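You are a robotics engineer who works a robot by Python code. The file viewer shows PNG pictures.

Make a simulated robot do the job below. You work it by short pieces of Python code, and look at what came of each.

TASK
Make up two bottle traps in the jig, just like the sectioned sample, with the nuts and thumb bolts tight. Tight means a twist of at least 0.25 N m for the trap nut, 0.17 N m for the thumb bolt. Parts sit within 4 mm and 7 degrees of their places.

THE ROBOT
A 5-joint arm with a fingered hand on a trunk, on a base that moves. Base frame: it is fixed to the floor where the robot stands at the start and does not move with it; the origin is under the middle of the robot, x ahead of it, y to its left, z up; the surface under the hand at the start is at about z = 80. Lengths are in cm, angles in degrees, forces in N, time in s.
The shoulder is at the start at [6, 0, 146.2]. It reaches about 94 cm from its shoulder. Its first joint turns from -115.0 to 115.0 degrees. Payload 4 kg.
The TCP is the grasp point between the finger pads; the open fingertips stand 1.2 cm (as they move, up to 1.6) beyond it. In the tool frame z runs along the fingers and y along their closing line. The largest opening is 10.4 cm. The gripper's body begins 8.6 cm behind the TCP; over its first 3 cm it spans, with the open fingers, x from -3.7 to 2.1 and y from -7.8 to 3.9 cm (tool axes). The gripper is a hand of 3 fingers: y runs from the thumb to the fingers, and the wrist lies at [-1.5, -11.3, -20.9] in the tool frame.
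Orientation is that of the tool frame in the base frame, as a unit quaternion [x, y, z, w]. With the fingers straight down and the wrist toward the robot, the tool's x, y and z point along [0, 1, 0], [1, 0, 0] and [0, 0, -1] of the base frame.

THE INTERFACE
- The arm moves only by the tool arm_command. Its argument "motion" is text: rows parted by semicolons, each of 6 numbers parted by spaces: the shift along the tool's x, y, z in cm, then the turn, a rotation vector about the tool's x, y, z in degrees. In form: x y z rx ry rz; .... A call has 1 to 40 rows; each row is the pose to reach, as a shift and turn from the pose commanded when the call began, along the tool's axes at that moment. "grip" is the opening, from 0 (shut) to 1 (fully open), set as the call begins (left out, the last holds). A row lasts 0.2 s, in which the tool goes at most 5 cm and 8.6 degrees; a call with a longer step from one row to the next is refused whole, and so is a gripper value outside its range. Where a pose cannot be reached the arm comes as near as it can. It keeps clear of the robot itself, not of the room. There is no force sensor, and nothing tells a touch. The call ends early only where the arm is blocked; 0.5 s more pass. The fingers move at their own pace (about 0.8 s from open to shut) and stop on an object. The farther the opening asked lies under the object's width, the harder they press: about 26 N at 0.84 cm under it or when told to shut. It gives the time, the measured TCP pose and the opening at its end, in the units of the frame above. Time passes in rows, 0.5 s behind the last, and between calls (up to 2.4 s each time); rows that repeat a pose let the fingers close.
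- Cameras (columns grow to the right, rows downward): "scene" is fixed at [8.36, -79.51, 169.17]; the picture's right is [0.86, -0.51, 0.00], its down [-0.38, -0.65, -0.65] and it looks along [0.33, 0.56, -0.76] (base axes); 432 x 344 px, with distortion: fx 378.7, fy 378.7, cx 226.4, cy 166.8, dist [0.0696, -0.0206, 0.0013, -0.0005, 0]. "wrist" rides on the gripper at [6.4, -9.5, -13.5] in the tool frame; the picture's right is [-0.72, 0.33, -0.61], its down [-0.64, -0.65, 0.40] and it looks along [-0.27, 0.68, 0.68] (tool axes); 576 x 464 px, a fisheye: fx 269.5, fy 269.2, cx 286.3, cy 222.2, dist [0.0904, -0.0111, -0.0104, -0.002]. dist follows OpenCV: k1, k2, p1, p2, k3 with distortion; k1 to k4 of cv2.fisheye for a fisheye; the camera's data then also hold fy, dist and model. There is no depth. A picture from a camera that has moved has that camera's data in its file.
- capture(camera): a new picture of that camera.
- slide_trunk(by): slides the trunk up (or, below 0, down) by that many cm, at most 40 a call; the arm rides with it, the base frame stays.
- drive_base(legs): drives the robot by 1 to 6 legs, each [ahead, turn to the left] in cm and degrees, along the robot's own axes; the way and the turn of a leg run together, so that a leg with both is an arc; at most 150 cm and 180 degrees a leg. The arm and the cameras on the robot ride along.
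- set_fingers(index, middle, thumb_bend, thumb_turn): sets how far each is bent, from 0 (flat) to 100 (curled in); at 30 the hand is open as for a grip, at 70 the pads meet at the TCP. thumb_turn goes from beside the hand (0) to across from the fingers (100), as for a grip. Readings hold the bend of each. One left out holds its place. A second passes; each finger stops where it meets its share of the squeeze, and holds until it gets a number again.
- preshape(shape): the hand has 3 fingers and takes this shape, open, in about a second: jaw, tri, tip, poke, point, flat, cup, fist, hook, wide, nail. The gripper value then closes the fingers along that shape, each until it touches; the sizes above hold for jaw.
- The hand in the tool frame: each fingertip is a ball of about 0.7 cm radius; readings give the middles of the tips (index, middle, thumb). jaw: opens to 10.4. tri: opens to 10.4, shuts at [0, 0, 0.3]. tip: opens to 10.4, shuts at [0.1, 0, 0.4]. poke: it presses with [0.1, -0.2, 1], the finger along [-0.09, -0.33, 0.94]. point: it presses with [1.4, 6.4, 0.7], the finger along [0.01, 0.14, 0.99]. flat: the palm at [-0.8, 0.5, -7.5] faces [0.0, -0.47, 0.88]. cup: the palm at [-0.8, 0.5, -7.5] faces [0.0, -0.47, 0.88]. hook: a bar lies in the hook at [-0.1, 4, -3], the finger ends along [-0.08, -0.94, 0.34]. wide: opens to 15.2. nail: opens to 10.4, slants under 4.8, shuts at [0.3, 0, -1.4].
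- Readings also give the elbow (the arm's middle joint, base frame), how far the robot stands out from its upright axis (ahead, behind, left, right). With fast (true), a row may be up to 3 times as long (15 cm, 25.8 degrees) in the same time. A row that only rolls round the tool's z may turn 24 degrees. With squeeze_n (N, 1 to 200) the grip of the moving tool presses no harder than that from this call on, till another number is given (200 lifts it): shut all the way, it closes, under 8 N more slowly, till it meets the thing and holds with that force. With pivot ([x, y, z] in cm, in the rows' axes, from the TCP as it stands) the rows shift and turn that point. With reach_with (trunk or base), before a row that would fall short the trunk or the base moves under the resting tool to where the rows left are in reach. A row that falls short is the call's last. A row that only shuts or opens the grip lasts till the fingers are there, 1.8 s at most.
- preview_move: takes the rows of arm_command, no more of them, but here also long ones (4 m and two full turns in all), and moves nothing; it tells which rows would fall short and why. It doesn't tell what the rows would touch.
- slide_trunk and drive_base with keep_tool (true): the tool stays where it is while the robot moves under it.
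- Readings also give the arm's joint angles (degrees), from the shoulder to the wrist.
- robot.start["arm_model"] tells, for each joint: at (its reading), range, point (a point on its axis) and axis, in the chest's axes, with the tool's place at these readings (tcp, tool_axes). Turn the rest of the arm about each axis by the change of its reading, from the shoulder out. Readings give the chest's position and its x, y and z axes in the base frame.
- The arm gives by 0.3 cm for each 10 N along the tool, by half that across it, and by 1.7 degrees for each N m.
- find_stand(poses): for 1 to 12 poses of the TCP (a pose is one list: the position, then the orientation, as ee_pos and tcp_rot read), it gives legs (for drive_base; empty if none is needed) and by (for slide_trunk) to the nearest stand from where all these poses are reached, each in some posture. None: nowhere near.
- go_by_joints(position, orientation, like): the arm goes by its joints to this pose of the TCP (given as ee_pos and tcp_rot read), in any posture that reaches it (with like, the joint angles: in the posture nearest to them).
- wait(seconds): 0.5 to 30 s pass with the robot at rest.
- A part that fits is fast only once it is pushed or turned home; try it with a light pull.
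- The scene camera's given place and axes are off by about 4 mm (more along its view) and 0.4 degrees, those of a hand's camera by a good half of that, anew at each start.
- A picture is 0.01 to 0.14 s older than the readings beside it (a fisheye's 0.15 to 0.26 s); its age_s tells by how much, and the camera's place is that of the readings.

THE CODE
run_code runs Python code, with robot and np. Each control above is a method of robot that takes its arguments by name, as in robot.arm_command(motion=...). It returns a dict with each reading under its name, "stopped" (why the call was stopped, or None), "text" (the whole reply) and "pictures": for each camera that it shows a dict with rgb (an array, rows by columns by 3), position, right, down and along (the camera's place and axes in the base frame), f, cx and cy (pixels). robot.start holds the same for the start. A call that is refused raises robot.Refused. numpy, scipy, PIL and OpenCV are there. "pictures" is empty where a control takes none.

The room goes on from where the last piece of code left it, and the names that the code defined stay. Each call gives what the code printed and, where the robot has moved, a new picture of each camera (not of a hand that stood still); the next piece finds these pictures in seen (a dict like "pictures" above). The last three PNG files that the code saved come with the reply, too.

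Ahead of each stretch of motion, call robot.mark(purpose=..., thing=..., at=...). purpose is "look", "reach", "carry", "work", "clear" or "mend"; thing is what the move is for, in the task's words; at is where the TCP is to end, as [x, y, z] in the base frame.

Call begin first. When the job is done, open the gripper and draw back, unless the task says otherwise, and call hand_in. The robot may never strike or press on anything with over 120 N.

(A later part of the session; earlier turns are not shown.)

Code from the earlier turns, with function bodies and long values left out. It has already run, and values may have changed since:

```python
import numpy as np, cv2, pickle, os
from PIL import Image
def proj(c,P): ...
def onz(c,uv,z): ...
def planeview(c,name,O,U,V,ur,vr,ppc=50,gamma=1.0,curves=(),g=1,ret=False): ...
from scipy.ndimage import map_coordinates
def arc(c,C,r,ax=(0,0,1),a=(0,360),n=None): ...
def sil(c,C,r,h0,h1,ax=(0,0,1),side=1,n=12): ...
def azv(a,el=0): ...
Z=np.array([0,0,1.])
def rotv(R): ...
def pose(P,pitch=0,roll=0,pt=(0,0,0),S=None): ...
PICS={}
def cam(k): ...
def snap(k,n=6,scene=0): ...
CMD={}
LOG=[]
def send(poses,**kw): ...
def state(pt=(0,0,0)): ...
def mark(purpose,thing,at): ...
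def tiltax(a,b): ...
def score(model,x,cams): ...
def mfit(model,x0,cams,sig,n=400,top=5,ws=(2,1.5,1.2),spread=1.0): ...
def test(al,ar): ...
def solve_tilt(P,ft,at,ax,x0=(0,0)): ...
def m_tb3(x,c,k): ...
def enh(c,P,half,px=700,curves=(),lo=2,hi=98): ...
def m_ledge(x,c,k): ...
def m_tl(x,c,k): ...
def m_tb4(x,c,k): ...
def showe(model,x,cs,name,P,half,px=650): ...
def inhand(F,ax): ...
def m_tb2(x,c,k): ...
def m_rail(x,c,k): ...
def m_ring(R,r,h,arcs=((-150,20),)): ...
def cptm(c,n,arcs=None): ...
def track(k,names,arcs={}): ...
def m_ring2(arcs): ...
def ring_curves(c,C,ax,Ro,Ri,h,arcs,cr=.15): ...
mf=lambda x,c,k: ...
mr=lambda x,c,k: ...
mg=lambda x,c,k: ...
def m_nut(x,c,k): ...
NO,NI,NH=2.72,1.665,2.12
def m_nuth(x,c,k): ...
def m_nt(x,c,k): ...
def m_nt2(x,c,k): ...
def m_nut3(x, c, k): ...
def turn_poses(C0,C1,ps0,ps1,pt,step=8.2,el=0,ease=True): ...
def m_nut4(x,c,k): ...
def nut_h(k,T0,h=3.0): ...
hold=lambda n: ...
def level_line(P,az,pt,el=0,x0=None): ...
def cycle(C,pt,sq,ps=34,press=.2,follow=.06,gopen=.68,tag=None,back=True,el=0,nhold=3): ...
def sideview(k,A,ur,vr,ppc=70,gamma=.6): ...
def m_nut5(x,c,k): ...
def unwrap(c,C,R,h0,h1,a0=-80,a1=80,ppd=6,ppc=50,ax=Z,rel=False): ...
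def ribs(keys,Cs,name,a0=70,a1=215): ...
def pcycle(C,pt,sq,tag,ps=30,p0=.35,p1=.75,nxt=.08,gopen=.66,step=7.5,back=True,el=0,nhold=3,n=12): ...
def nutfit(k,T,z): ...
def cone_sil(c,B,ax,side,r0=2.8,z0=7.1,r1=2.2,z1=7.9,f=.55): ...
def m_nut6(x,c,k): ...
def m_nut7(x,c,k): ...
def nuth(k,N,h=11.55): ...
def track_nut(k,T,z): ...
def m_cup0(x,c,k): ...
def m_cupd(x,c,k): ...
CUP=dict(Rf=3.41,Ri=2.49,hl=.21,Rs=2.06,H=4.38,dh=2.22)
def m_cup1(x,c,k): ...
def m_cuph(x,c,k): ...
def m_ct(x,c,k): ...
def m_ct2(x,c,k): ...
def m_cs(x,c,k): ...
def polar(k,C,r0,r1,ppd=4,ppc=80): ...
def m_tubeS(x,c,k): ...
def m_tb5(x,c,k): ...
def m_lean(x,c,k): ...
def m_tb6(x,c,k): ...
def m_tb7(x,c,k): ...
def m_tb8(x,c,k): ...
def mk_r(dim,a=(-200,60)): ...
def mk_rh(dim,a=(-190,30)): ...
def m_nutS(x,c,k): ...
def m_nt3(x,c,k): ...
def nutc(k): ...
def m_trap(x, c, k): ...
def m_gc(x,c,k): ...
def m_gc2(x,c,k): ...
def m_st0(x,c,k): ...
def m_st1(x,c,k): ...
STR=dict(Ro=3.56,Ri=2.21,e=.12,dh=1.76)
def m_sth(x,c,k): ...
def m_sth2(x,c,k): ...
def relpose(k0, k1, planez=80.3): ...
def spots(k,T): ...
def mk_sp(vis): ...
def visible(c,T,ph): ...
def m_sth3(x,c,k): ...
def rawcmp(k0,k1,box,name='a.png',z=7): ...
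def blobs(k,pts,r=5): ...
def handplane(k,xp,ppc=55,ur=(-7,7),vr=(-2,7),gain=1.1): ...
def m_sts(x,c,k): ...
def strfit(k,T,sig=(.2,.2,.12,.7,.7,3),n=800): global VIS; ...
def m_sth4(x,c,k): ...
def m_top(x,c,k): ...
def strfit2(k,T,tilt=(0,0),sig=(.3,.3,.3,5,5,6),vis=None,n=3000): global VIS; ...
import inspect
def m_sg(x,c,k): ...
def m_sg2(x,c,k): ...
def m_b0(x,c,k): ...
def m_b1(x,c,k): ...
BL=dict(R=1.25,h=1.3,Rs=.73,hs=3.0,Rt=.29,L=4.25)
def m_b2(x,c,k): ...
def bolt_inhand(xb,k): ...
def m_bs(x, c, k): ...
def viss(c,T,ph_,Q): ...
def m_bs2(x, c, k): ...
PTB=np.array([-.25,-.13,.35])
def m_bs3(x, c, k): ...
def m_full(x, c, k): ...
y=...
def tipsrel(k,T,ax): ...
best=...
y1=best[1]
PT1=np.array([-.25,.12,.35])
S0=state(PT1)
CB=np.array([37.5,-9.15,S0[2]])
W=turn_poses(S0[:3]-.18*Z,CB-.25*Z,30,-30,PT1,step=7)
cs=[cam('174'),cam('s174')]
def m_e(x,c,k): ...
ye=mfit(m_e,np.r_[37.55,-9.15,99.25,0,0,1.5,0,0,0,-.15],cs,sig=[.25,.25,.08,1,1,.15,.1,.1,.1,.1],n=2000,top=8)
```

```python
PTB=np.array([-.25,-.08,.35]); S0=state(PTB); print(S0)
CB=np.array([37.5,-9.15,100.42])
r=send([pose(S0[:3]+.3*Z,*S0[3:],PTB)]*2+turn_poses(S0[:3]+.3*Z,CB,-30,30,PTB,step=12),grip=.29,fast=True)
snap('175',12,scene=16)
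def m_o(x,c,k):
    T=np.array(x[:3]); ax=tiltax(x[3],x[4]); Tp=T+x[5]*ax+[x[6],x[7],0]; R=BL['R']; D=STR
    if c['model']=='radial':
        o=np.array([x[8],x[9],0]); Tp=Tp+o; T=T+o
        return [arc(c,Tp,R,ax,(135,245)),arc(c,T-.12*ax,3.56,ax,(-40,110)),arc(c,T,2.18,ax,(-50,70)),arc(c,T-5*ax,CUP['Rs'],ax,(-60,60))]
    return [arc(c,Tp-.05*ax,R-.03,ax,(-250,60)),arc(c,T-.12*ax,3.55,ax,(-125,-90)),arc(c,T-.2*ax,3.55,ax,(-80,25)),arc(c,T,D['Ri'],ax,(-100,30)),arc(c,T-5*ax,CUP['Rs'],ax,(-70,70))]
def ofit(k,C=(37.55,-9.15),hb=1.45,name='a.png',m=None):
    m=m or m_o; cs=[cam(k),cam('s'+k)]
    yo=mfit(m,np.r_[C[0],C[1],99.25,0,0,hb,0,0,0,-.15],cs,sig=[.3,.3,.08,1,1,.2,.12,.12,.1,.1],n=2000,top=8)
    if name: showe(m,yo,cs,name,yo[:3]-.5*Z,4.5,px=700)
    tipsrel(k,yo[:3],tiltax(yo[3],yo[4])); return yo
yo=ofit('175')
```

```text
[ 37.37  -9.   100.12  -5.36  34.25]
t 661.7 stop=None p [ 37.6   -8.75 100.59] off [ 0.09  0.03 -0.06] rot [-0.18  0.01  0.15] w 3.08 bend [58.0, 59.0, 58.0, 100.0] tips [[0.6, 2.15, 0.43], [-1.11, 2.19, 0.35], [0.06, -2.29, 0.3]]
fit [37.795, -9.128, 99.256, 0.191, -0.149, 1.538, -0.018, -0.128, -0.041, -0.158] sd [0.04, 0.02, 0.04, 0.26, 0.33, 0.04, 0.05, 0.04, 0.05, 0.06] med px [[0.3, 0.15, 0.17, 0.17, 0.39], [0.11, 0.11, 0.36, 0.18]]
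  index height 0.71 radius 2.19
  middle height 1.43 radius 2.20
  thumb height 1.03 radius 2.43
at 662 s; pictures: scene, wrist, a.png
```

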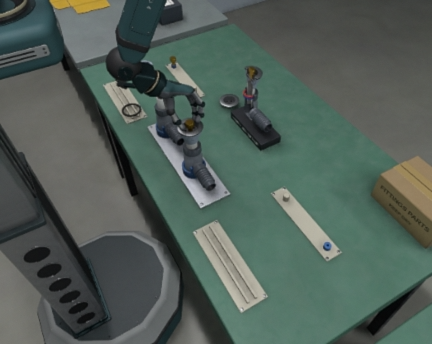

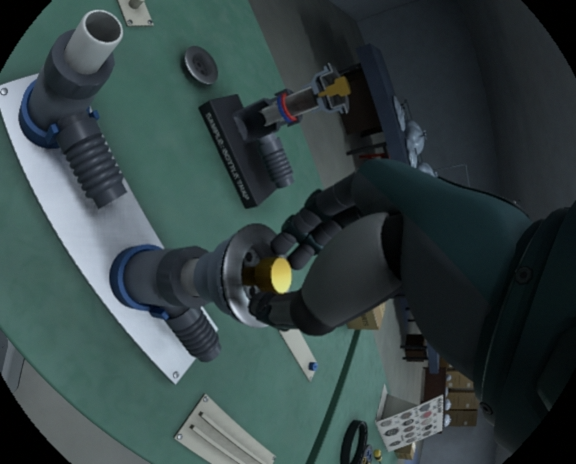

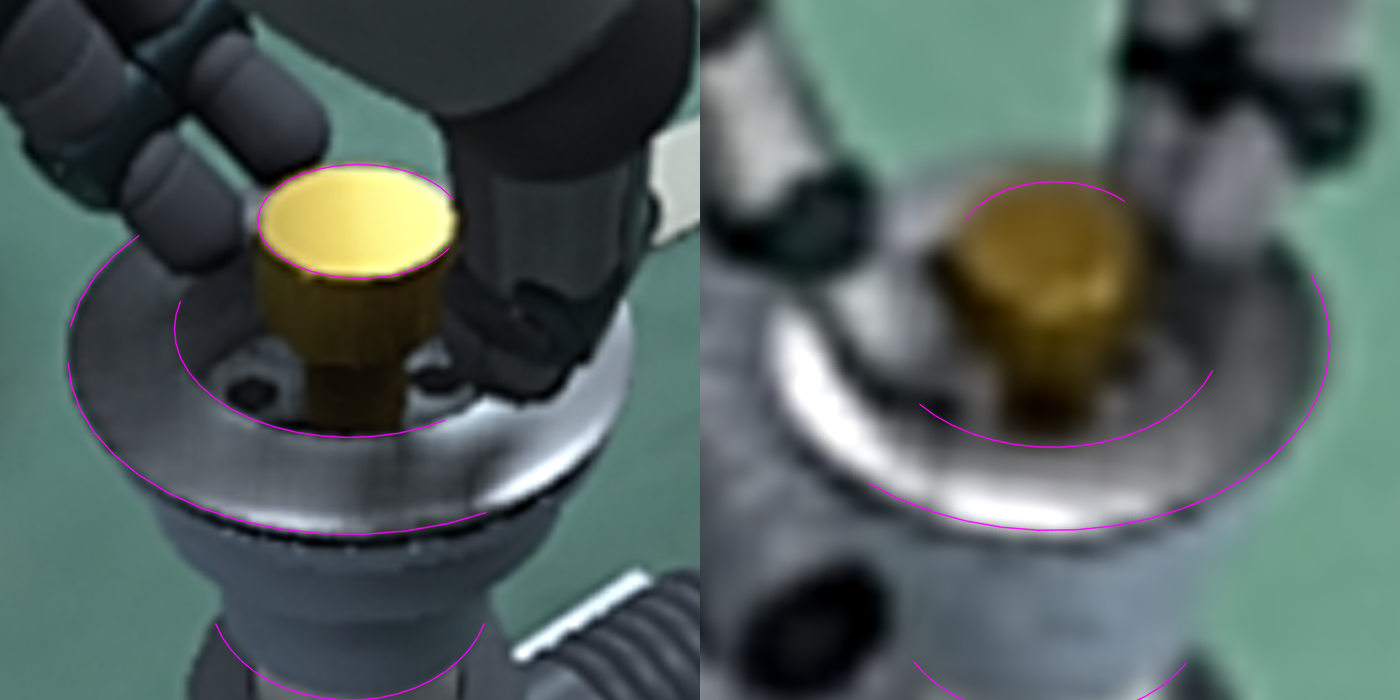

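```python
def spotph(k,T,Tp=None):
    c=cam(k); T=np.array(T[:3]); F=T-STR['dh']*Z; A=np.arange(0,360,2.); g=c['f32'].mean(2); val=np.full(len(A),np.nan)
    u=c['position']-T; u[2]=0; u/=np.linalg.norm(u); w=np.cross(Z,u)
    for i,a in enumerate(A):
        P=F+1.49*azv(a); Q=onz(c,proj(c,P),T[2]); Q=np.ravel(Q)
        if np.linalg.norm((Q-T)[:2])<2.08 and abs(1.49*azv(a)@w)>.9:
            uv=proj(c,np.array([F+r_*azv(a) for r_ in (1.35,1.49,1.63)])); val[i]=np.mean(map_coordinates(g,[uv[:,1],uv[:,0]],order=1))
    d=np.array([np.nanmean(val[((A-p_+30)%60-30)**2<=64]) if np.isfinite(val[((A-p_+30)%60-30)**2<=64]).any() else np.nan for p_ in range(60)])
    return int(np.nanargmin(d)),round(float(np.nanmin(d)/np.nanmax(d)),2)
def bcycle(C,tag,ps=32,sq=12,p0=.12,p1=.22,gopen=.29,up=.0,el=0,back=True,ps2=None,C2=None,step=7.8):
    C=np.array(C,float); v0=state(PTB)[3:]
    W=turn_poses(C-p0*Z,C-p1*Z,ps,-ps,PTB,step=step,el=el)
    r=send(hold(2)+[pose(C-p0*.8*Z,*v0,PTB)]+W,grip=0,squeeze_n=sq)
    snap(tag+'e',4)
    if back:
        v1=state(PTB)[3:]; C2=C if C2 is None else np.array(C2,float); U=C+(up+.05)*Z
        r=send([pose(U,*v1,PTB)]*2+turn_poses(U,C2,-ps,ps if ps2 is None else ps2,PTB,step=14,el=el),grip=gopen,fast=True)
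        snap(tag,10,scene=12)
print(spotph('175',yo),spotph('173',y1))
CB=np.array([37.55,-9.15,100.45])
for tag in ('176','177','178'):
    bcycle(CB,tag,ps=30)
    yo=ofit(tag); print(tag,'bolt height',round(yo[5],3),'spots',spotph(tag,yo))
    if np.hypot(yo[0]-37.7,yo[1]+9.15)>.5: print('LEAN'); break
```

```text
(29, 0.24) (47, 0.31)
t 666.1 stop=None p [ 37.7   -9.21 100.47] off [ 0.02 -0.07 -0.18] rot [0.09 0.3  0.02] w 1.95 bend [63.0, 64.0, 62.0, 100.0] tips [[0.72, 1.61, 0.4], [-1.06, 1.46, 0.28], [0.12, -1.59, 0.25]]
t 668.4 stop=None p [ 37.73  -8.77 100.56] off [ 0.17  0.01 -0.12] rot [ 0.12 -0.11 -0.05] w 3.16 bend [59.0, 59.0, 58.0, 100.0] tips [[0.66, 2.13, 0.37], [-1.16, 2.16, 0.31], [0.08, -2.24, 0.33]]
fit [37.75, -8.933, 99.185, 0.227, 0.083, 1.521, 0.005, -0.109, -0.009, -0.23] sd [0.04, 0.02, 0.04, 0.26, 0.24, 0.04, 0.05, 0.03, 0.05, 0.06] med px [[0.19, 0.49, 0.19, 0.08, 0.21], [0.1, 0.12, 0.2, 0.23]]
  index height 0.80 radius 2.24
  middle height 1.52 radius 2.40
  thumb height 1.02 radius 2.23
176 bolt height 1.521 spots (53, 0.26)
t 672.0 stop=None p [ 37.72  -9.16 100.58] off [ 0.04 -0.02 -0.07] rot [ 0.29  0.14 -0.06] w 1.67 bend [67.0, 68.0, 60.0, 100.0] tips [[0.53, 1.08, 0.32], [-1.08, 1.09, 0.4], [-0.01, -2.1, 0.36]]
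t 674.2 stop=None p [ 37.73  -8.8  100.59] off [ 0.17 -0.02 -0.09] rot [-0.14 -0.17  0.2 ] w 3.11 bend [58.0, 58.0, 58.0, 100.0] tips [[0.61, 2.18, 0.38], [-1.08, 2.26, 0.33], [-0.01, -2.33, 0.34]]
fit [37.711, -9.053, 99.333, -0.219, 0.415, 1.595, 0.069, 0.021, -0.011, -0.097] sd [0.03, 0.02, 0.04, 0.25, 0.24, 0.05, 0.05, 0.04, 0.05, 0.06] med px [[0.22, 0.31, 0.18, 0.19, 0.07], [0.3, 0.22, 0.31, 0.27]]
  index height 0.68 radius 2.35
  middle height 1.34 radius 2.50
  thumb height 0.94 radius 2.26
177 bolt height 1.595 spots (58, 0.22)
t 677.8 stop=None p [ 37.85  -9.24 100.45] off [ 0.17 -0.1  -0.2 ] rot [0.28 0.11 0.07] w 1.61 bend [65.0, 68.0, 62.0, 100.0] tips [[0.6, 1.38, 0.36], [-1.07, 1.08, 0.24], [-0.01, -1.98, 0.3]]
t 680.1 stop=None p [ 37.61  -8.71 100.71] off [0.05 0.07 0.03] rot [-0.05 -0.24  0.21] w 2.89 bend [58.0, 59.0, 59.0, 100.0] tips [[0.59, 2.22, 0.44], [-1.15, 2.14, 0.43], [-0.02, -2.4, 0.25]]
fit [37.694, -9.064, 99.248, -0.724, 0.316, 1.577, 0.094, -0.058, -0.048, -0.074] sd [0.03, 0.02, 0.04, 0.25, 0.24, 0.04, 0.05, 0.04, 0.05, 0.06] med px [[0.24, 0.08, 0.13, 0.19, 0.1], [0.6, 0.24, 0.27, 0.22]]
  index height 0.82 radius 2.34
  middle height 1.46 radius 2.32
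  thumb height 1.26 radius 2.41
178 bolt height 1.577 spots (2, 0.23)
at 680 s; pictures: scene, wrist, a.png
```

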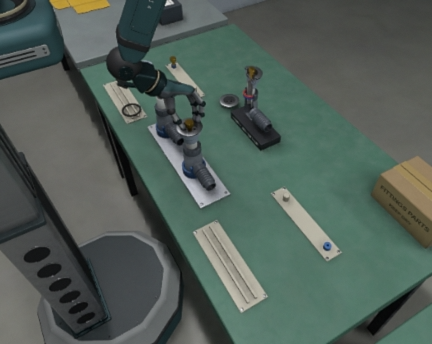

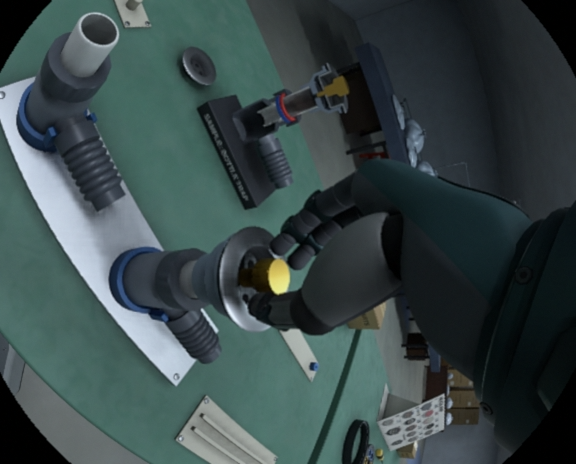

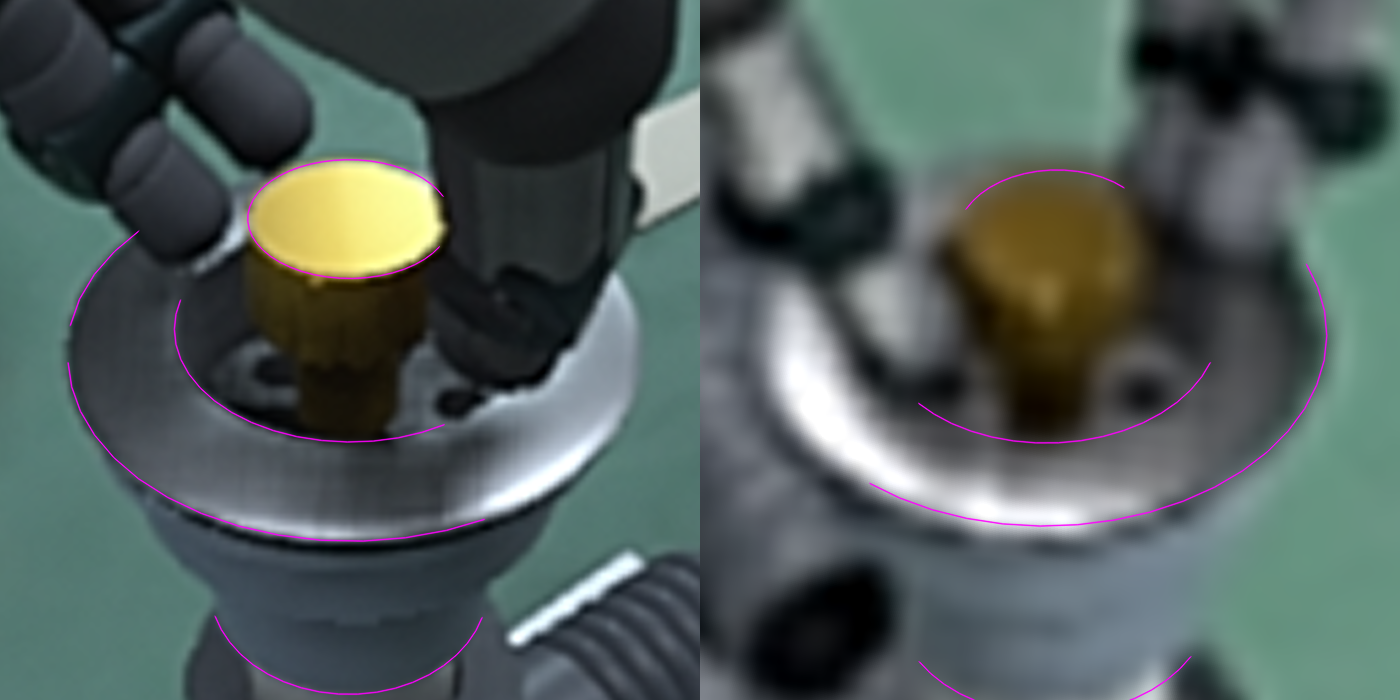

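```python
def flat(k,T,z,half=4,ppc=45,hp=True):
    c=cam(k); u=np.arange(-half,half,1/ppc); X,Y=np.meshgrid(u,u)
    P=np.stack([T[0]-Y.ravel(),T[1]-X.ravel(),np.full(X.size,z)],1); uv=proj(c,P).astype(np.float32).reshape(X.shape+(2,))
    g=np.log(c['f32'].mean(2)+3).astype(np.float32)
    if hp: g=g-cv2.GaussianBlur(g,(0,0),2.0); im=np.clip(cv2.remap(g,uv[...,0],uv[...,1],cv2.INTER_CUBIC)*2200+128,0,255)
    else: im=np.clip((cv2.remap(g,uv[...,0],uv[...,1],cv2.INTER_CUBIC)-2.8)*100,0,255)
    im=im.astype(np.uint8); cv2.putText(im,k,(5,20),0,.7,255,2); return im
TT={'162':[37.38,-9.21,99.27],'167':[37.35,-9.18,99.21],'170':[37.43,-9.28,99.25],'171':[37.5,-9.4,99.25],'173':[37.84,-9.09,99.2],'174':[37.55,-9.45,99.27],'175':[37.8,-9.13,99.26],'176e':[37.6,-9.3,99.25],'176':[37.75,-8.93,99.19],'177e':[37.6,-9.3,99.25],'177':[37.71,-9.05,99.33],'178':[37.69,-9.06,99.25]}
ims=[flat(k,T,T[2]) for k,T in TT.items()]
Image.fromarray(np.vstack([np.hstack(ims[i:i+4]) for i in (0,4,8)])).save('a.png')
```

```text
at 680 s; pictures: a.png
```

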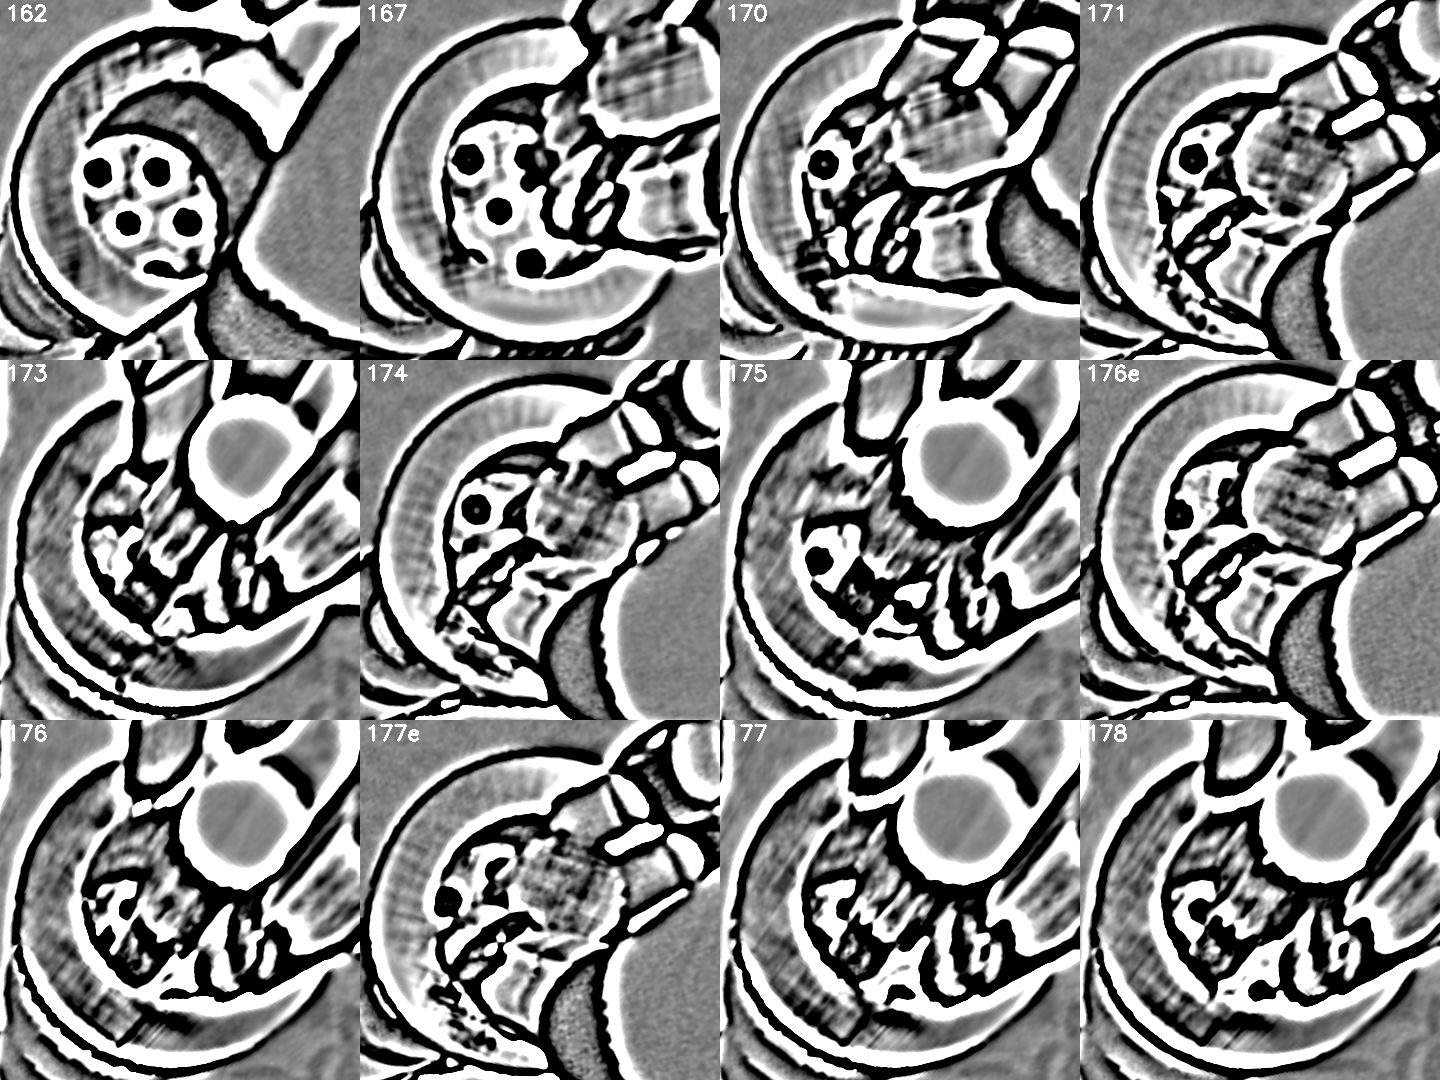

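```python
def unroll(k,T,prof,a=(-75,75),ppd=4,hp=1.6,gain=1800):
    c=cam(k); T=np.array(T[:3],float); u=c['position']-T; a0=np.degrees(np.arctan2(u[1],u[0])); A=np.radians(round(a0/10)*10+np.arange(a[0],a[1],1/ppd))
    rows=[]
    for (r0,h0),(r1,h1) in zip(prof,prof[1:]):
        n=int(np.hypot(r1-r0,h1-h0)*50); rows+=list(zip(np.linspace(r0,r1,n),np.linspace(h0,h1,n)))
    rows=np.array(rows); P=np.stack([T[0]+rows[:,:1]*np.cos(A),T[1]+rows[:,:1]*np.sin(A),T[2]+rows[:,1:]+0*A],-1)
    uv=proj(c,P.reshape(-1,3)).astype(np.float32).reshape(P.shape[:2]+(2,)); g=np.log(c['f32'].mean(2)+3).astype(np.float32)
    im=cv2.remap(g,uv[...,0],uv[...,1],cv2.INTER_CUBIC); im=im-cv2.GaussianBlur(im,(0,0),sigmaX=30,sigmaY=1)
    im=np.clip(im*gain+128,0,255).astype(np.uint8); cv2.putText(im,k,(5,20),0,.7,255,2); return im
prof=[(2.9,-1.6),(2.9,-2.25),(2.06,-3.3),(2.06,-5.0),(1.6,-5.4),(1.6,-7.2)]
ims=[unroll(k,TT[k],prof,ppd=2.4,gain=2500) for k in ('175','176','177','178')]
im2=[unroll(k,TT[k],[(1.25,1.55),(1.25,.25)],ppd=2.4,gain=900) for k in ('175','176','177','178')]
Image.fromarray(np.vstack([np.hstack(ims),np.hstack(im2)])).save('a.png')
Image.fromarray(np.hstack([enh(cam(k),np.array(TT[k])-.2*Z,2.6,480)[1] for k in ('175','177','178')])).save('b.png')
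```

```text
at 680 s; pictures: a.png, b.png
```

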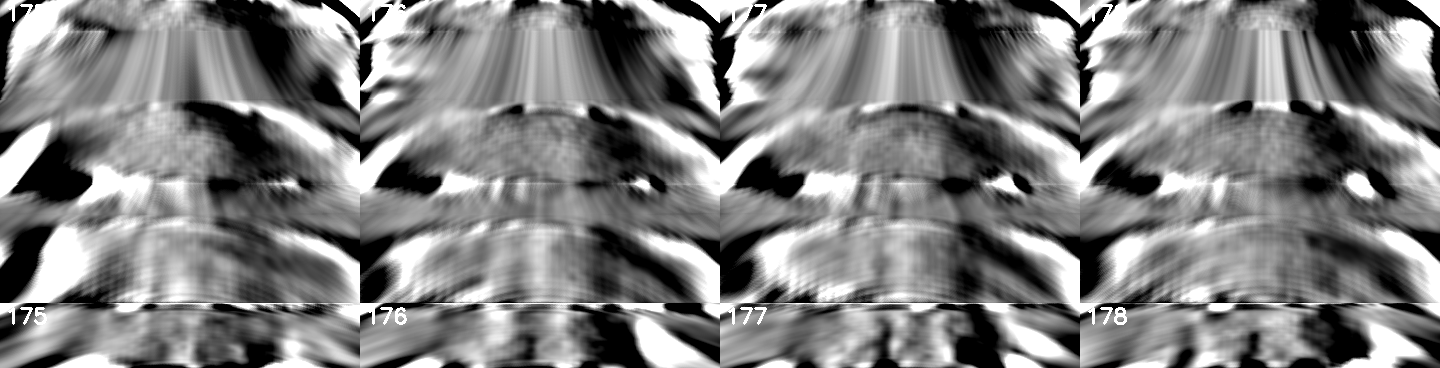

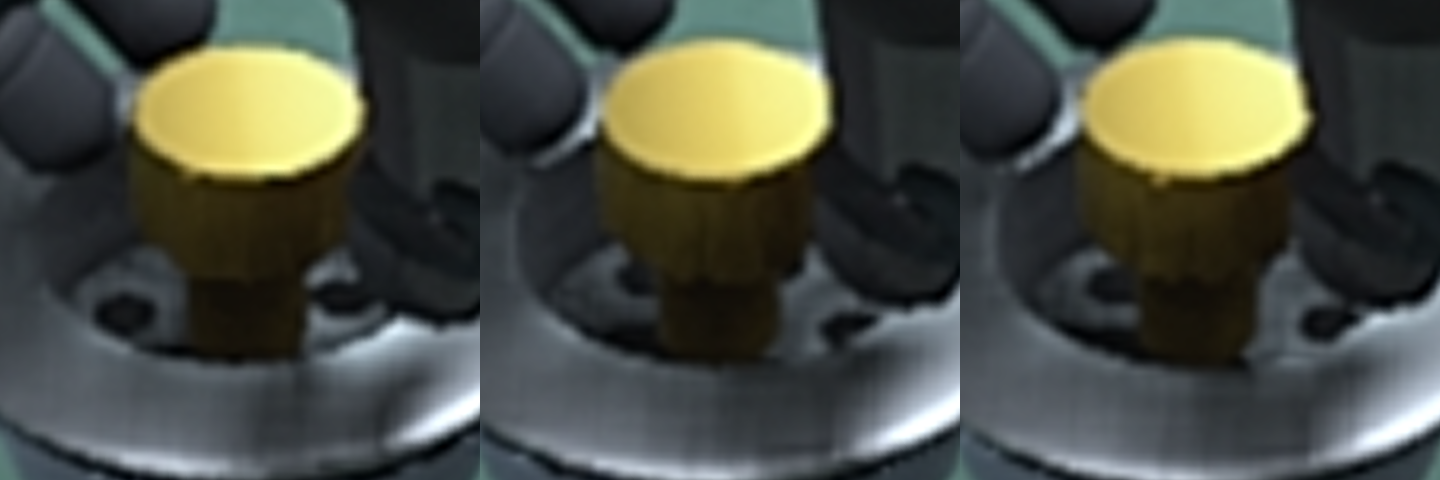

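```python
def bstroke(C,tag,ps0=30,ps1=-24,sq=26,p0=.45,p1=.55,el=0,step=7.0,side=(0,0,0),nh=3):
    C=np.array(C,float); v0=state(PTB)[3:]; sd=np.array(side,float)
    W=turn_poses(C-p0*Z+sd,C-p1*Z+sd,ps0,ps1,PTB,step=step,el=el)
    r=send(hold(nh)+[pose(C-p0*.6*Z+sd*.5,*v0,PTB),pose(C-p0*Z+sd,*v0,PTB)]+W,grip=0,squeeze_n=sq)
    snap(tag,8,scene=10)
def efit(k,C=(37.6,-9.25),hb=1.5,name='a.png'): return ofit(k,C,hb,name,m_e)
bstroke(CB,'179')
ye=efit('179'); print('bolt height',round(ye[5],3),'spots',spotph('179',ye))
for k in ('174','176e','177e','178e'): print(k,spotph(k,TT.get(k,[37.6,-9.3,99.25])))
```

```text
t 684.2 stop=None p [ 37.73  -9.04 100.39] off [0.03 0.06 0.08] rot [-0.26  0.04  0.27] w 1.37 bend [71.0, 62.0, 62.0, 100.0] tips [[0.78, 0.67, 0.34], [-1.22, 1.83, 0.36], [-0.28, -1.43, 0.22]]
fit [37.492, -9.695, 99.209, -0.46, -1.072, 1.516, 0.08, 0.01, -0.07, -0.199] sd [0.03, 0.03, 0.06, 0.7, 0.8, 0.06, 0.04, 0.04, 0.04, 0.08] med px [[0.31, 0.66, 0.46, 0.19], [0.1, 0.18, 0.3, 0.66]]
  index height 1.06 radius 1.56
  middle height 0.51 radius 1.62
  thumb height 0.87 radius 1.76
bolt height 1.516 spots (59, 0.72)
174 (31, 0.79)
176e (47, 0.71)
177e (7, 0.72)
178e (7, 0.75)
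at 684 s; pictures: scene, wrist, a.png
```

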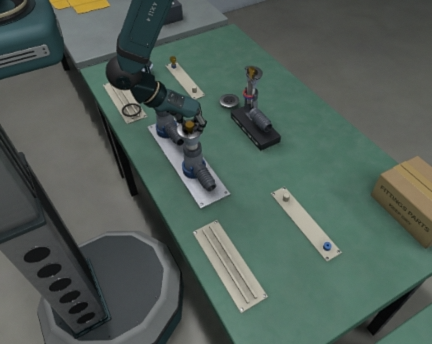

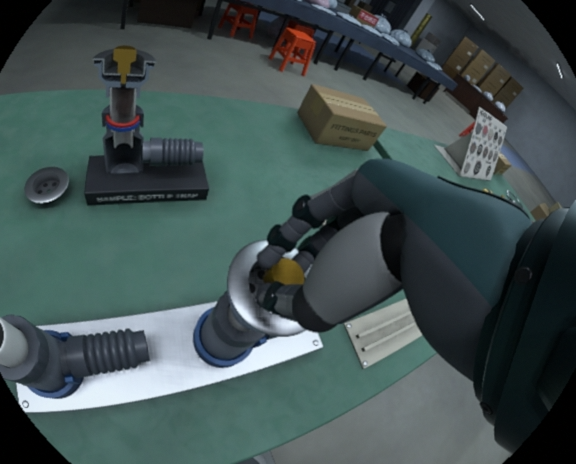

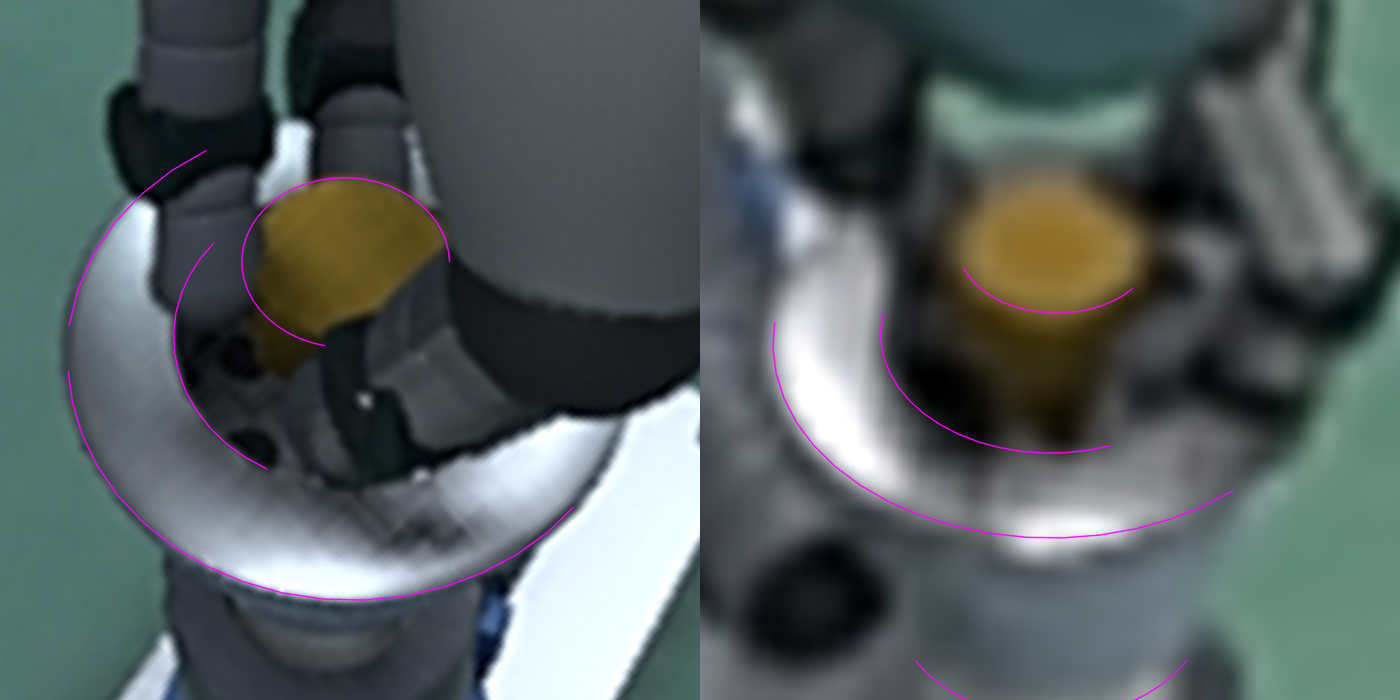

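```python
for c_,s_ in LOG:
    dr=rotv(s_['R']@c_['R'].T); ft=np.array(s_['fingertips'])
    if s_['shape']=='jaw' and (abs(dr[2])>.28 or abs(ft[2,0])>.2 or s_['t']>648): print('%.0f'%s_['t'],np.round(s_['p'],1),'rz %.2f'%dr[2],'off',np.round(s_['p']-c_['p'],2),'w',s_['gripper_width'],ft.tolist())
Image.fromarray(np.hstack([enh(cam('s'+k),[37.6,-9.1,91],11,500)[1] for k in ('170','178','179')])).save('b.png')
```

```text
15 [ 54.3 -16.7  86.4] rz 0.32 off [-0.17 -0.15 -0.06] w 6.94 [[0.67, 4.03, 0.43], [-1.11, 4.02, 0.4], [-0.02, -4.28, 0.31]]
46 [50.2  1.3 82.3] rz 0.32 off [-0.01  0.05  0.  ] w 5.61 [[0.55, 3.45, 0.44], [-1.11, 3.51, 0.4], [-0.05, -3.58, 0.32]]
48 [50.2  1.3 82.3] rz 0.32 off [-0.01  0.06 -0.02] w 3.4 [[0.63, 2.33, 0.35], [-1.15, 2.41, 0.37], [0.0, -2.74, 0.28]]
50 [50.2  1.3 82.3] rz -0.12 off [ 0.14 -0.05  0.18] w 3.4 [[0.63, 2.33, 0.35], [-1.05, 2.37, 0.42], [0.29, -2.7, 0.33]]
56 [37.7  4.5 85.8] rz -0.47 off [ 0.15 -0.42  0.15] w 3.24 [[0.35, 2.26, 0.39], [-1.23, 2.22, 0.4], [-0.13, -2.57, 0.33]]
87 [38.  -9.  94.3] rz 0.34 off [-0.03  0.02  0.02] w 2.35 [[0.57, 1.67, 0.36], [-1.15, 1.76, 0.38], [0.07, -2.11, 0.31]]
88 [38.  -9.  94.1] rz 0.50 off [-0.05  0.01  0.52] w 2.32 [[0.61, 1.61, 0.38], [-1.07, 1.74, 0.32], [0.01, -2.19, 0.4]]
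165 [37.8 -9.2 91.5] rz 0.33 off [0.   0.05 0.18] w 4.46 [[0.58, 2.72, 0.42], [-1.06, 2.7, 0.4], [0.19, -3.39, 0.31]]
179 [37.7 -9.2 91.6] rz 0.29 off [-0.06  0.    0.15] w 4.53 [[0.66, 2.74, 0.43], [-1.19, 2.82, 0.45], [0.08, -3.34, 0.26]]
182 [37.7 -8.8 91.9] rz 0.30 off [-0.03 -0.03 -0.1 ] w 6.89 [[0.53, 4.01, 0.42], [-1.1, 4.11, 0.43], [-0.02, -4.29, 0.25]]
201 [37.8 -9.2 91.5] rz 0.35 off [ 0.08 -0.01  0.05] w 4.44 [[0.61, 2.71, 0.47], [-1.12, 2.77, 0.36], [0.03, -3.49, 0.28]]
279 [38.1 -9.  91.5] rz 0.43 off [0.32 0.22 0.05] w 4.45 [[0.8, 2.55, 0.38], [-1.14, 2.95, 0.45], [0.02, -3.42, 0.31]]
286 [38.  -8.7 91.5] rz 0.74 off [ 0.2   0.33 -0.03] w 4.19 [[0.63, 2.59, 0.38], [-1.21, 2.79, 0.43], [0.3, -3.27, 0.28]]
294 [ 45.2 -59.4  83.8] rz 0.33 off [ 0.1  -0.02  0.01] w 8.57 [[0.64, 4.87, 0.29], [-1.08, 4.89, 0.38], [0.12, -5.05, 0.31]]
297 [ 45.1 -59.4  83.8] rz 0.33 off [ 0.09  0.01 -0.03] w 5.09 [[0.65, 2.77, 0.32], [-1.15, 2.78, 0.36], [0.12, -3.7, 0.3]]
304 [37.9 -8.6 98.3] rz -0.35 off [-0.09  0.09 -0.11] w 4.94 [[0.55, 2.65, 0.42], [-0.99, 2.67, 0.35], [0.11, -3.83, 0.26]]
306 [38.  -8.8 97.4] rz -0.30 off [ 0.05 -0.05  0.38] w 4.72 [[0.53, 2.59, 0.32], [-1.1, 2.68, 0.35], [0.11, -3.83, 0.26]]
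308 [38.  -8.8 97.5] rz -0.33 off [ 0.03 -0.05  0.04] w 4.89 [[0.57, 2.69, 0.35], [-1.07, 2.78, 0.39], [0.11, -3.95, 0.34]]
428 [37.9 10.7 91.8] rz -0.40 off [ 0.06 -0.15 -0.09] w 4.44 [[0.68, 2.57, 0.36], [-1.06, 2.7, 0.38], [0.08, -3.53, 0.32]]
526 [37.7 10.9 91.4] rz 0.32 off [-0.1   0.1  -0.01] w 4.39 [[0.76, 2.82, 0.38], [-1.13, 2.92, 0.46], [-0.07, -3.2, 0.38]]
533 [37.8 11.3 91.5] rz 0.87 off [0.   0.26 0.07] w 4.21 [[0.71, 2.71, 0.42], [-1.11, 3.1, 0.38], [-0.32, -3.28, 0.34]]
545 [37.8 11.  91.4] rz -0.34 off [ 0.03 -0.09  0.22] w 4.51 [[0.46, 2.92, 0.4], [-1.05, 2.7, 0.36], [0.02, -3.29, 0.35]]
607 [ 50.6 -18.4  85. ] rz -0.98 off [ 2.2  -1.8   1.38] w 4.59 [[0.6, 2.88, 0.4], [-1.09, 2.78, 0.35], [0.02, -3.21, 0.34]]
649 [ 37.6  -8.9 100.3] rz 0.01 off [0.02 0.06 0.14] w 1.76 [[0.62, 1.28, 0.4], [-1.06, 1.24, 0.39], [0.12, -1.84, 0.15]]
651 [ 37.7  -9.3 100.2] rz 0.13 off [ 0.16 -0.11  0.03] w 1.78 [[0.62, 1.28, 0.4], [-1.06, 1.24, 0.39], [0.01, -1.9, 0.31]]
654 [ 37.5  -8.8 100.5] rz 0.04 off [0.05 0.01 0.06] w 3.89 [[0.6, 2.73, 0.43], [-1.04, 2.6, 0.38], [-0.13, -2.91, 0.3]]
656 [ 37.5  -8.8 100.6] rz -0.08 off [ 0.06 -0.04 -0.04] w 2.52 [[0.59, 1.74, 0.27], [-1.18, 1.88, 0.34], [0.01, -1.62, 0.23]]
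659 [ 37.5  -9.2 100.6] rz -0.17 off [-0.02 -0.22  0.01] w 2.07 [[0.58, 1.64, 0.38], [-1.08, 1.76, 0.27], [0.08, -1.43, 0.15]]
662 [ 37.6  -8.8 100.6] rz 0.15 off [ 0.09  0.03 -0.06] w 3.08 [[0.6, 2.15, 0.43], [-1.11, 2.19, 0.35], [0.06, -2.29, 0.3]]
666 [ 37.7  -9.2 100.5] rz 0.02 off [ 0.02 -0.07 -0.18] w 1.95 [[0.72, 1.61, 0.4], [-1.06, 1.46, 0.28], [0.12, -1.59, 0.25]]
668 [ 37.7  -8.8 100.6] rz -0.05 off [ 0.17  0.01 -0.12] w 3.16 [[0.66, 2.13, 0.37], [-1.16, 2.16, 0.31], [0.08, -2.24, 0.33]]
672 [ 37.7  -9.2 100.6] rz -0.06 off [ 0.04 -0.02 -0.07] w 1.67 [[0.53, 1.08, 0.32], [-1.08, 1.09, 0.4], [-0.01, -2.1, 0.36]]
674 [ 37.7  -8.8 100.6] rz 0.20 off [ 0.17 -0.02 -0.09] w 3.11 [[0.61, 2.18, 0.38], [-1.08, 2.26, 0.33], [-0.01, -2.33, 0.34]]
678 [ 37.8  -9.2 100.4] rz 0.07 off [ 0.17 -0.1  -0.2 ] w 1.61 [[0.6, 1.38, 0.36], [-1.07, 1.08, 0.24], [-0.01, -1.98, 0.3]]
680 [ 37.6  -8.7 100.7] rz 0.21 off [0.05 0.07 0.03] w 2.89 [[0.59, 2.22, 0.44], [-1.15, 2.14, 0.43], [-0.02, -2.4, 0.25]]
684 [ 37.7  -9.  100.4] rz 0.27 off [0.03 0.06 0.08] w 1.37 [[0.78, 0.67, 0.34], [-1.22, 1.83, 0.36], [-0.28, -1.43, 0.22]]
at 684 s; pictures: b.png
```

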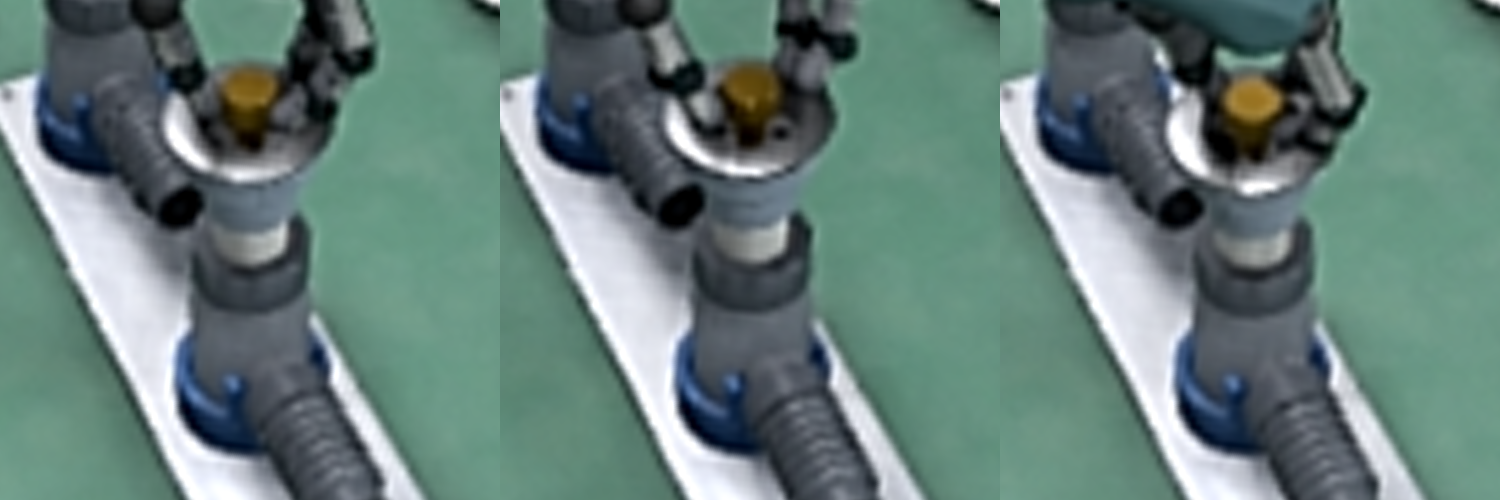

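```python
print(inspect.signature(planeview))
def sect(k,x0=64.0,y0=.85,zr=(96,103.5),yr=4.2,ppc=70):
    c=cam(k); ys=np.arange(y0+yr,y0-yr,-1/ppc); zs=np.arange(zr[1],zr[0],-1/ppc); Y,Zz=np.meshgrid(ys,zs)
    uv=proj(c,np.stack([np.full(Y.size,x0),Y.ravel(),Zz.ravel()],1)).astype(np.float32).reshape(Y.shape+(2,))
    f=c['f32']; f=f+.8*(f-cv2.GaussianBlur(f,(0,0),1.0)); return cv2.remap(f,uv[...,0],uv[...,1],cv2.INTER_CUBIC)
L=[sect(k) for k in ('171','174','179','176e','177e','178e')]
ref=L[0].mean(2); A=[]
for im in L:
    w=np.eye(2,3,dtype=np.float32); cc,w=cv2.findTransformECC(ref.astype(np.float32),im.mean(2).astype(np.float32),w,cv2.MOTION_TRANSLATION,(3,100,1e-6),None,5); print(w[:,2]/70)
    A.append(cv2.warpAffine(im,w,im.shape[1::-1],flags=cv2.INTER_CUBIC+cv2.WARP_INVERSE_MAP))
M=np.mean(A,0); M=np.clip(M/np.percentile(M,99)*250,0,255).astype(np.uint8); M=cv2.resize(M,None,fx=2,fy=2,interpolation=cv2.INTER_CUBIC)
for z in np.arange(96,103.6,.5):
    r_=int((103.5-z)*140); cv2.line(M,(0,r_),(25,r_),(255,0,255),1); cv2.putText(M,'%.1f'%z,(28,r_+5),0,.5,(255,0,255),1)
Image.fromarray(M).save('a.png')
```

```text
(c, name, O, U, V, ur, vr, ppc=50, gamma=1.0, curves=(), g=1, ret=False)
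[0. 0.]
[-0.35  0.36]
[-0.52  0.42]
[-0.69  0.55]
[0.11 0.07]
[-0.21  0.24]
at 684 s; pictures: a.png
```

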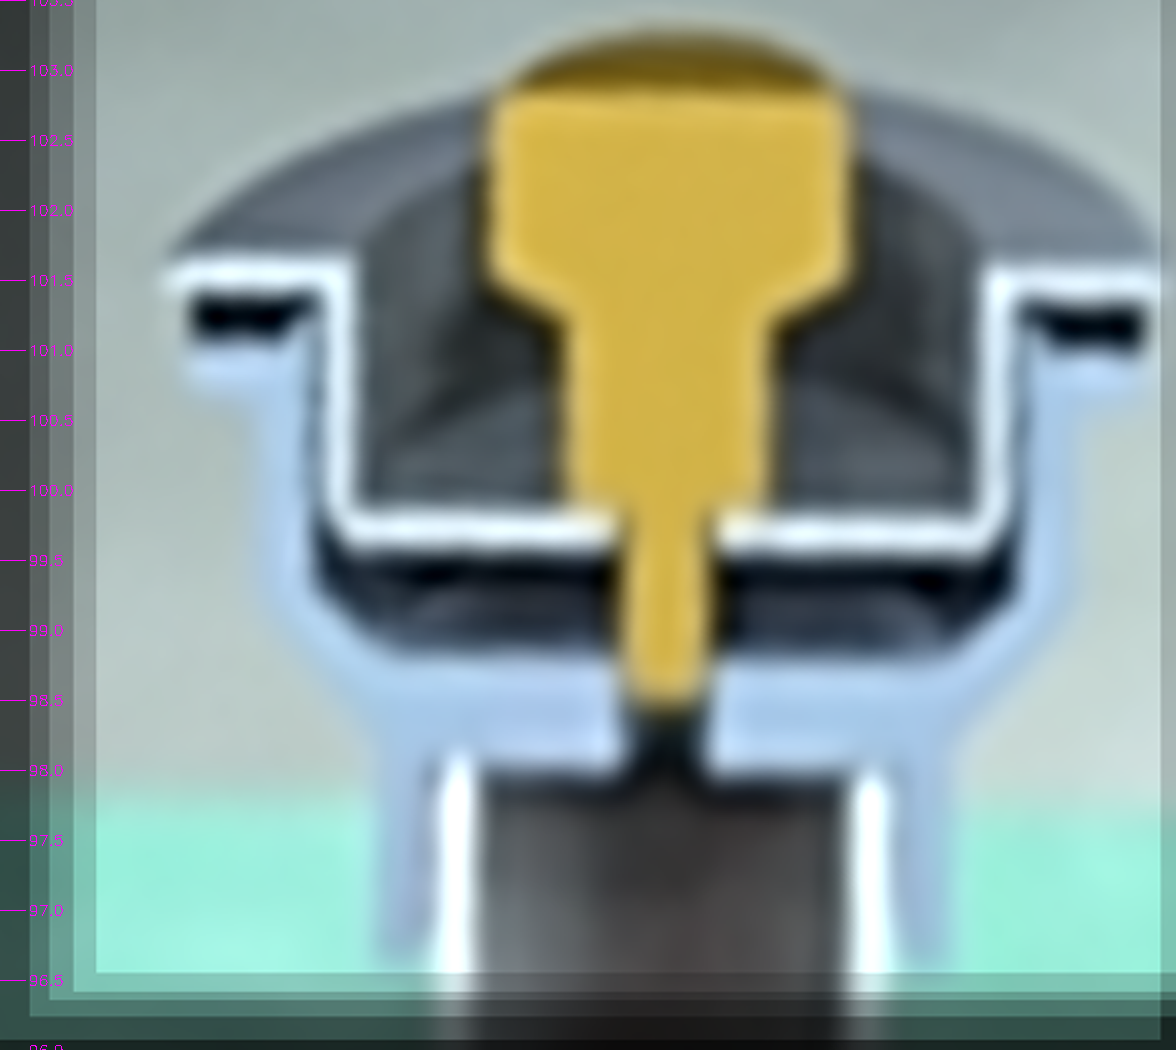

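```python
ks=('171','174','179','176e','177e','178e')
L=[sect(k,zr=(82,99),yr=6,ppc=60) for k in ks]
ref=L[0].mean(2); A=[]
mask=np.zeros(ref.shape,np.uint8); mask[60:-60,160:-160]=255
for im in L:
    w=np.eye(2,3,dtype=np.float32)
    a=cv2.GaussianBlur(ref.astype(np.float32),(0,0),3)[60:-60,160:-160]; res=cv2.matchTemplate(cv2.GaussianBlur(im.mean(2).astype(np.float32),(0,0),3),a,cv2.TM_CCOEFF_NORMED); _,mx,_,loc=cv2.minMaxLoc(res)
    w[:,2]=[loc[0]-160,loc[1]-60]; print(w[:,2]/60,round(mx,3))
    A.append(cv2.warpAffine(im,w,im.shape[1::-1],flags=cv2.INTER_CUBIC+cv2.WARP_INVERSE_MAP))
M=np.mean(A,0); M=np.clip((np.clip(M,0,None)/np.percentile(M,99))**.8*250,0,255).astype(np.uint8); M=np.ascontiguousarray(M)
for z in np.arange(82,99.1,1):
    r_=int((99-z)*60); cv2.line(M,(0,r_),(25,r_),(255,0,255),1); cv2.putText(M,'%.0f'%z,(28,r_+5),0,.5,(255,0,255),1)
Image.fromarray(M).save('a.png')
```

```text
[0. 0.] 1.0
[-0.32  0.43] 0.989
[-0.45  0.52] 0.982
[-0.63  0.7 ] 0.982
[0.07 0.08] 0.989
[-0.2  0.3] 0.991
at 684 s; pictures: a.png
```

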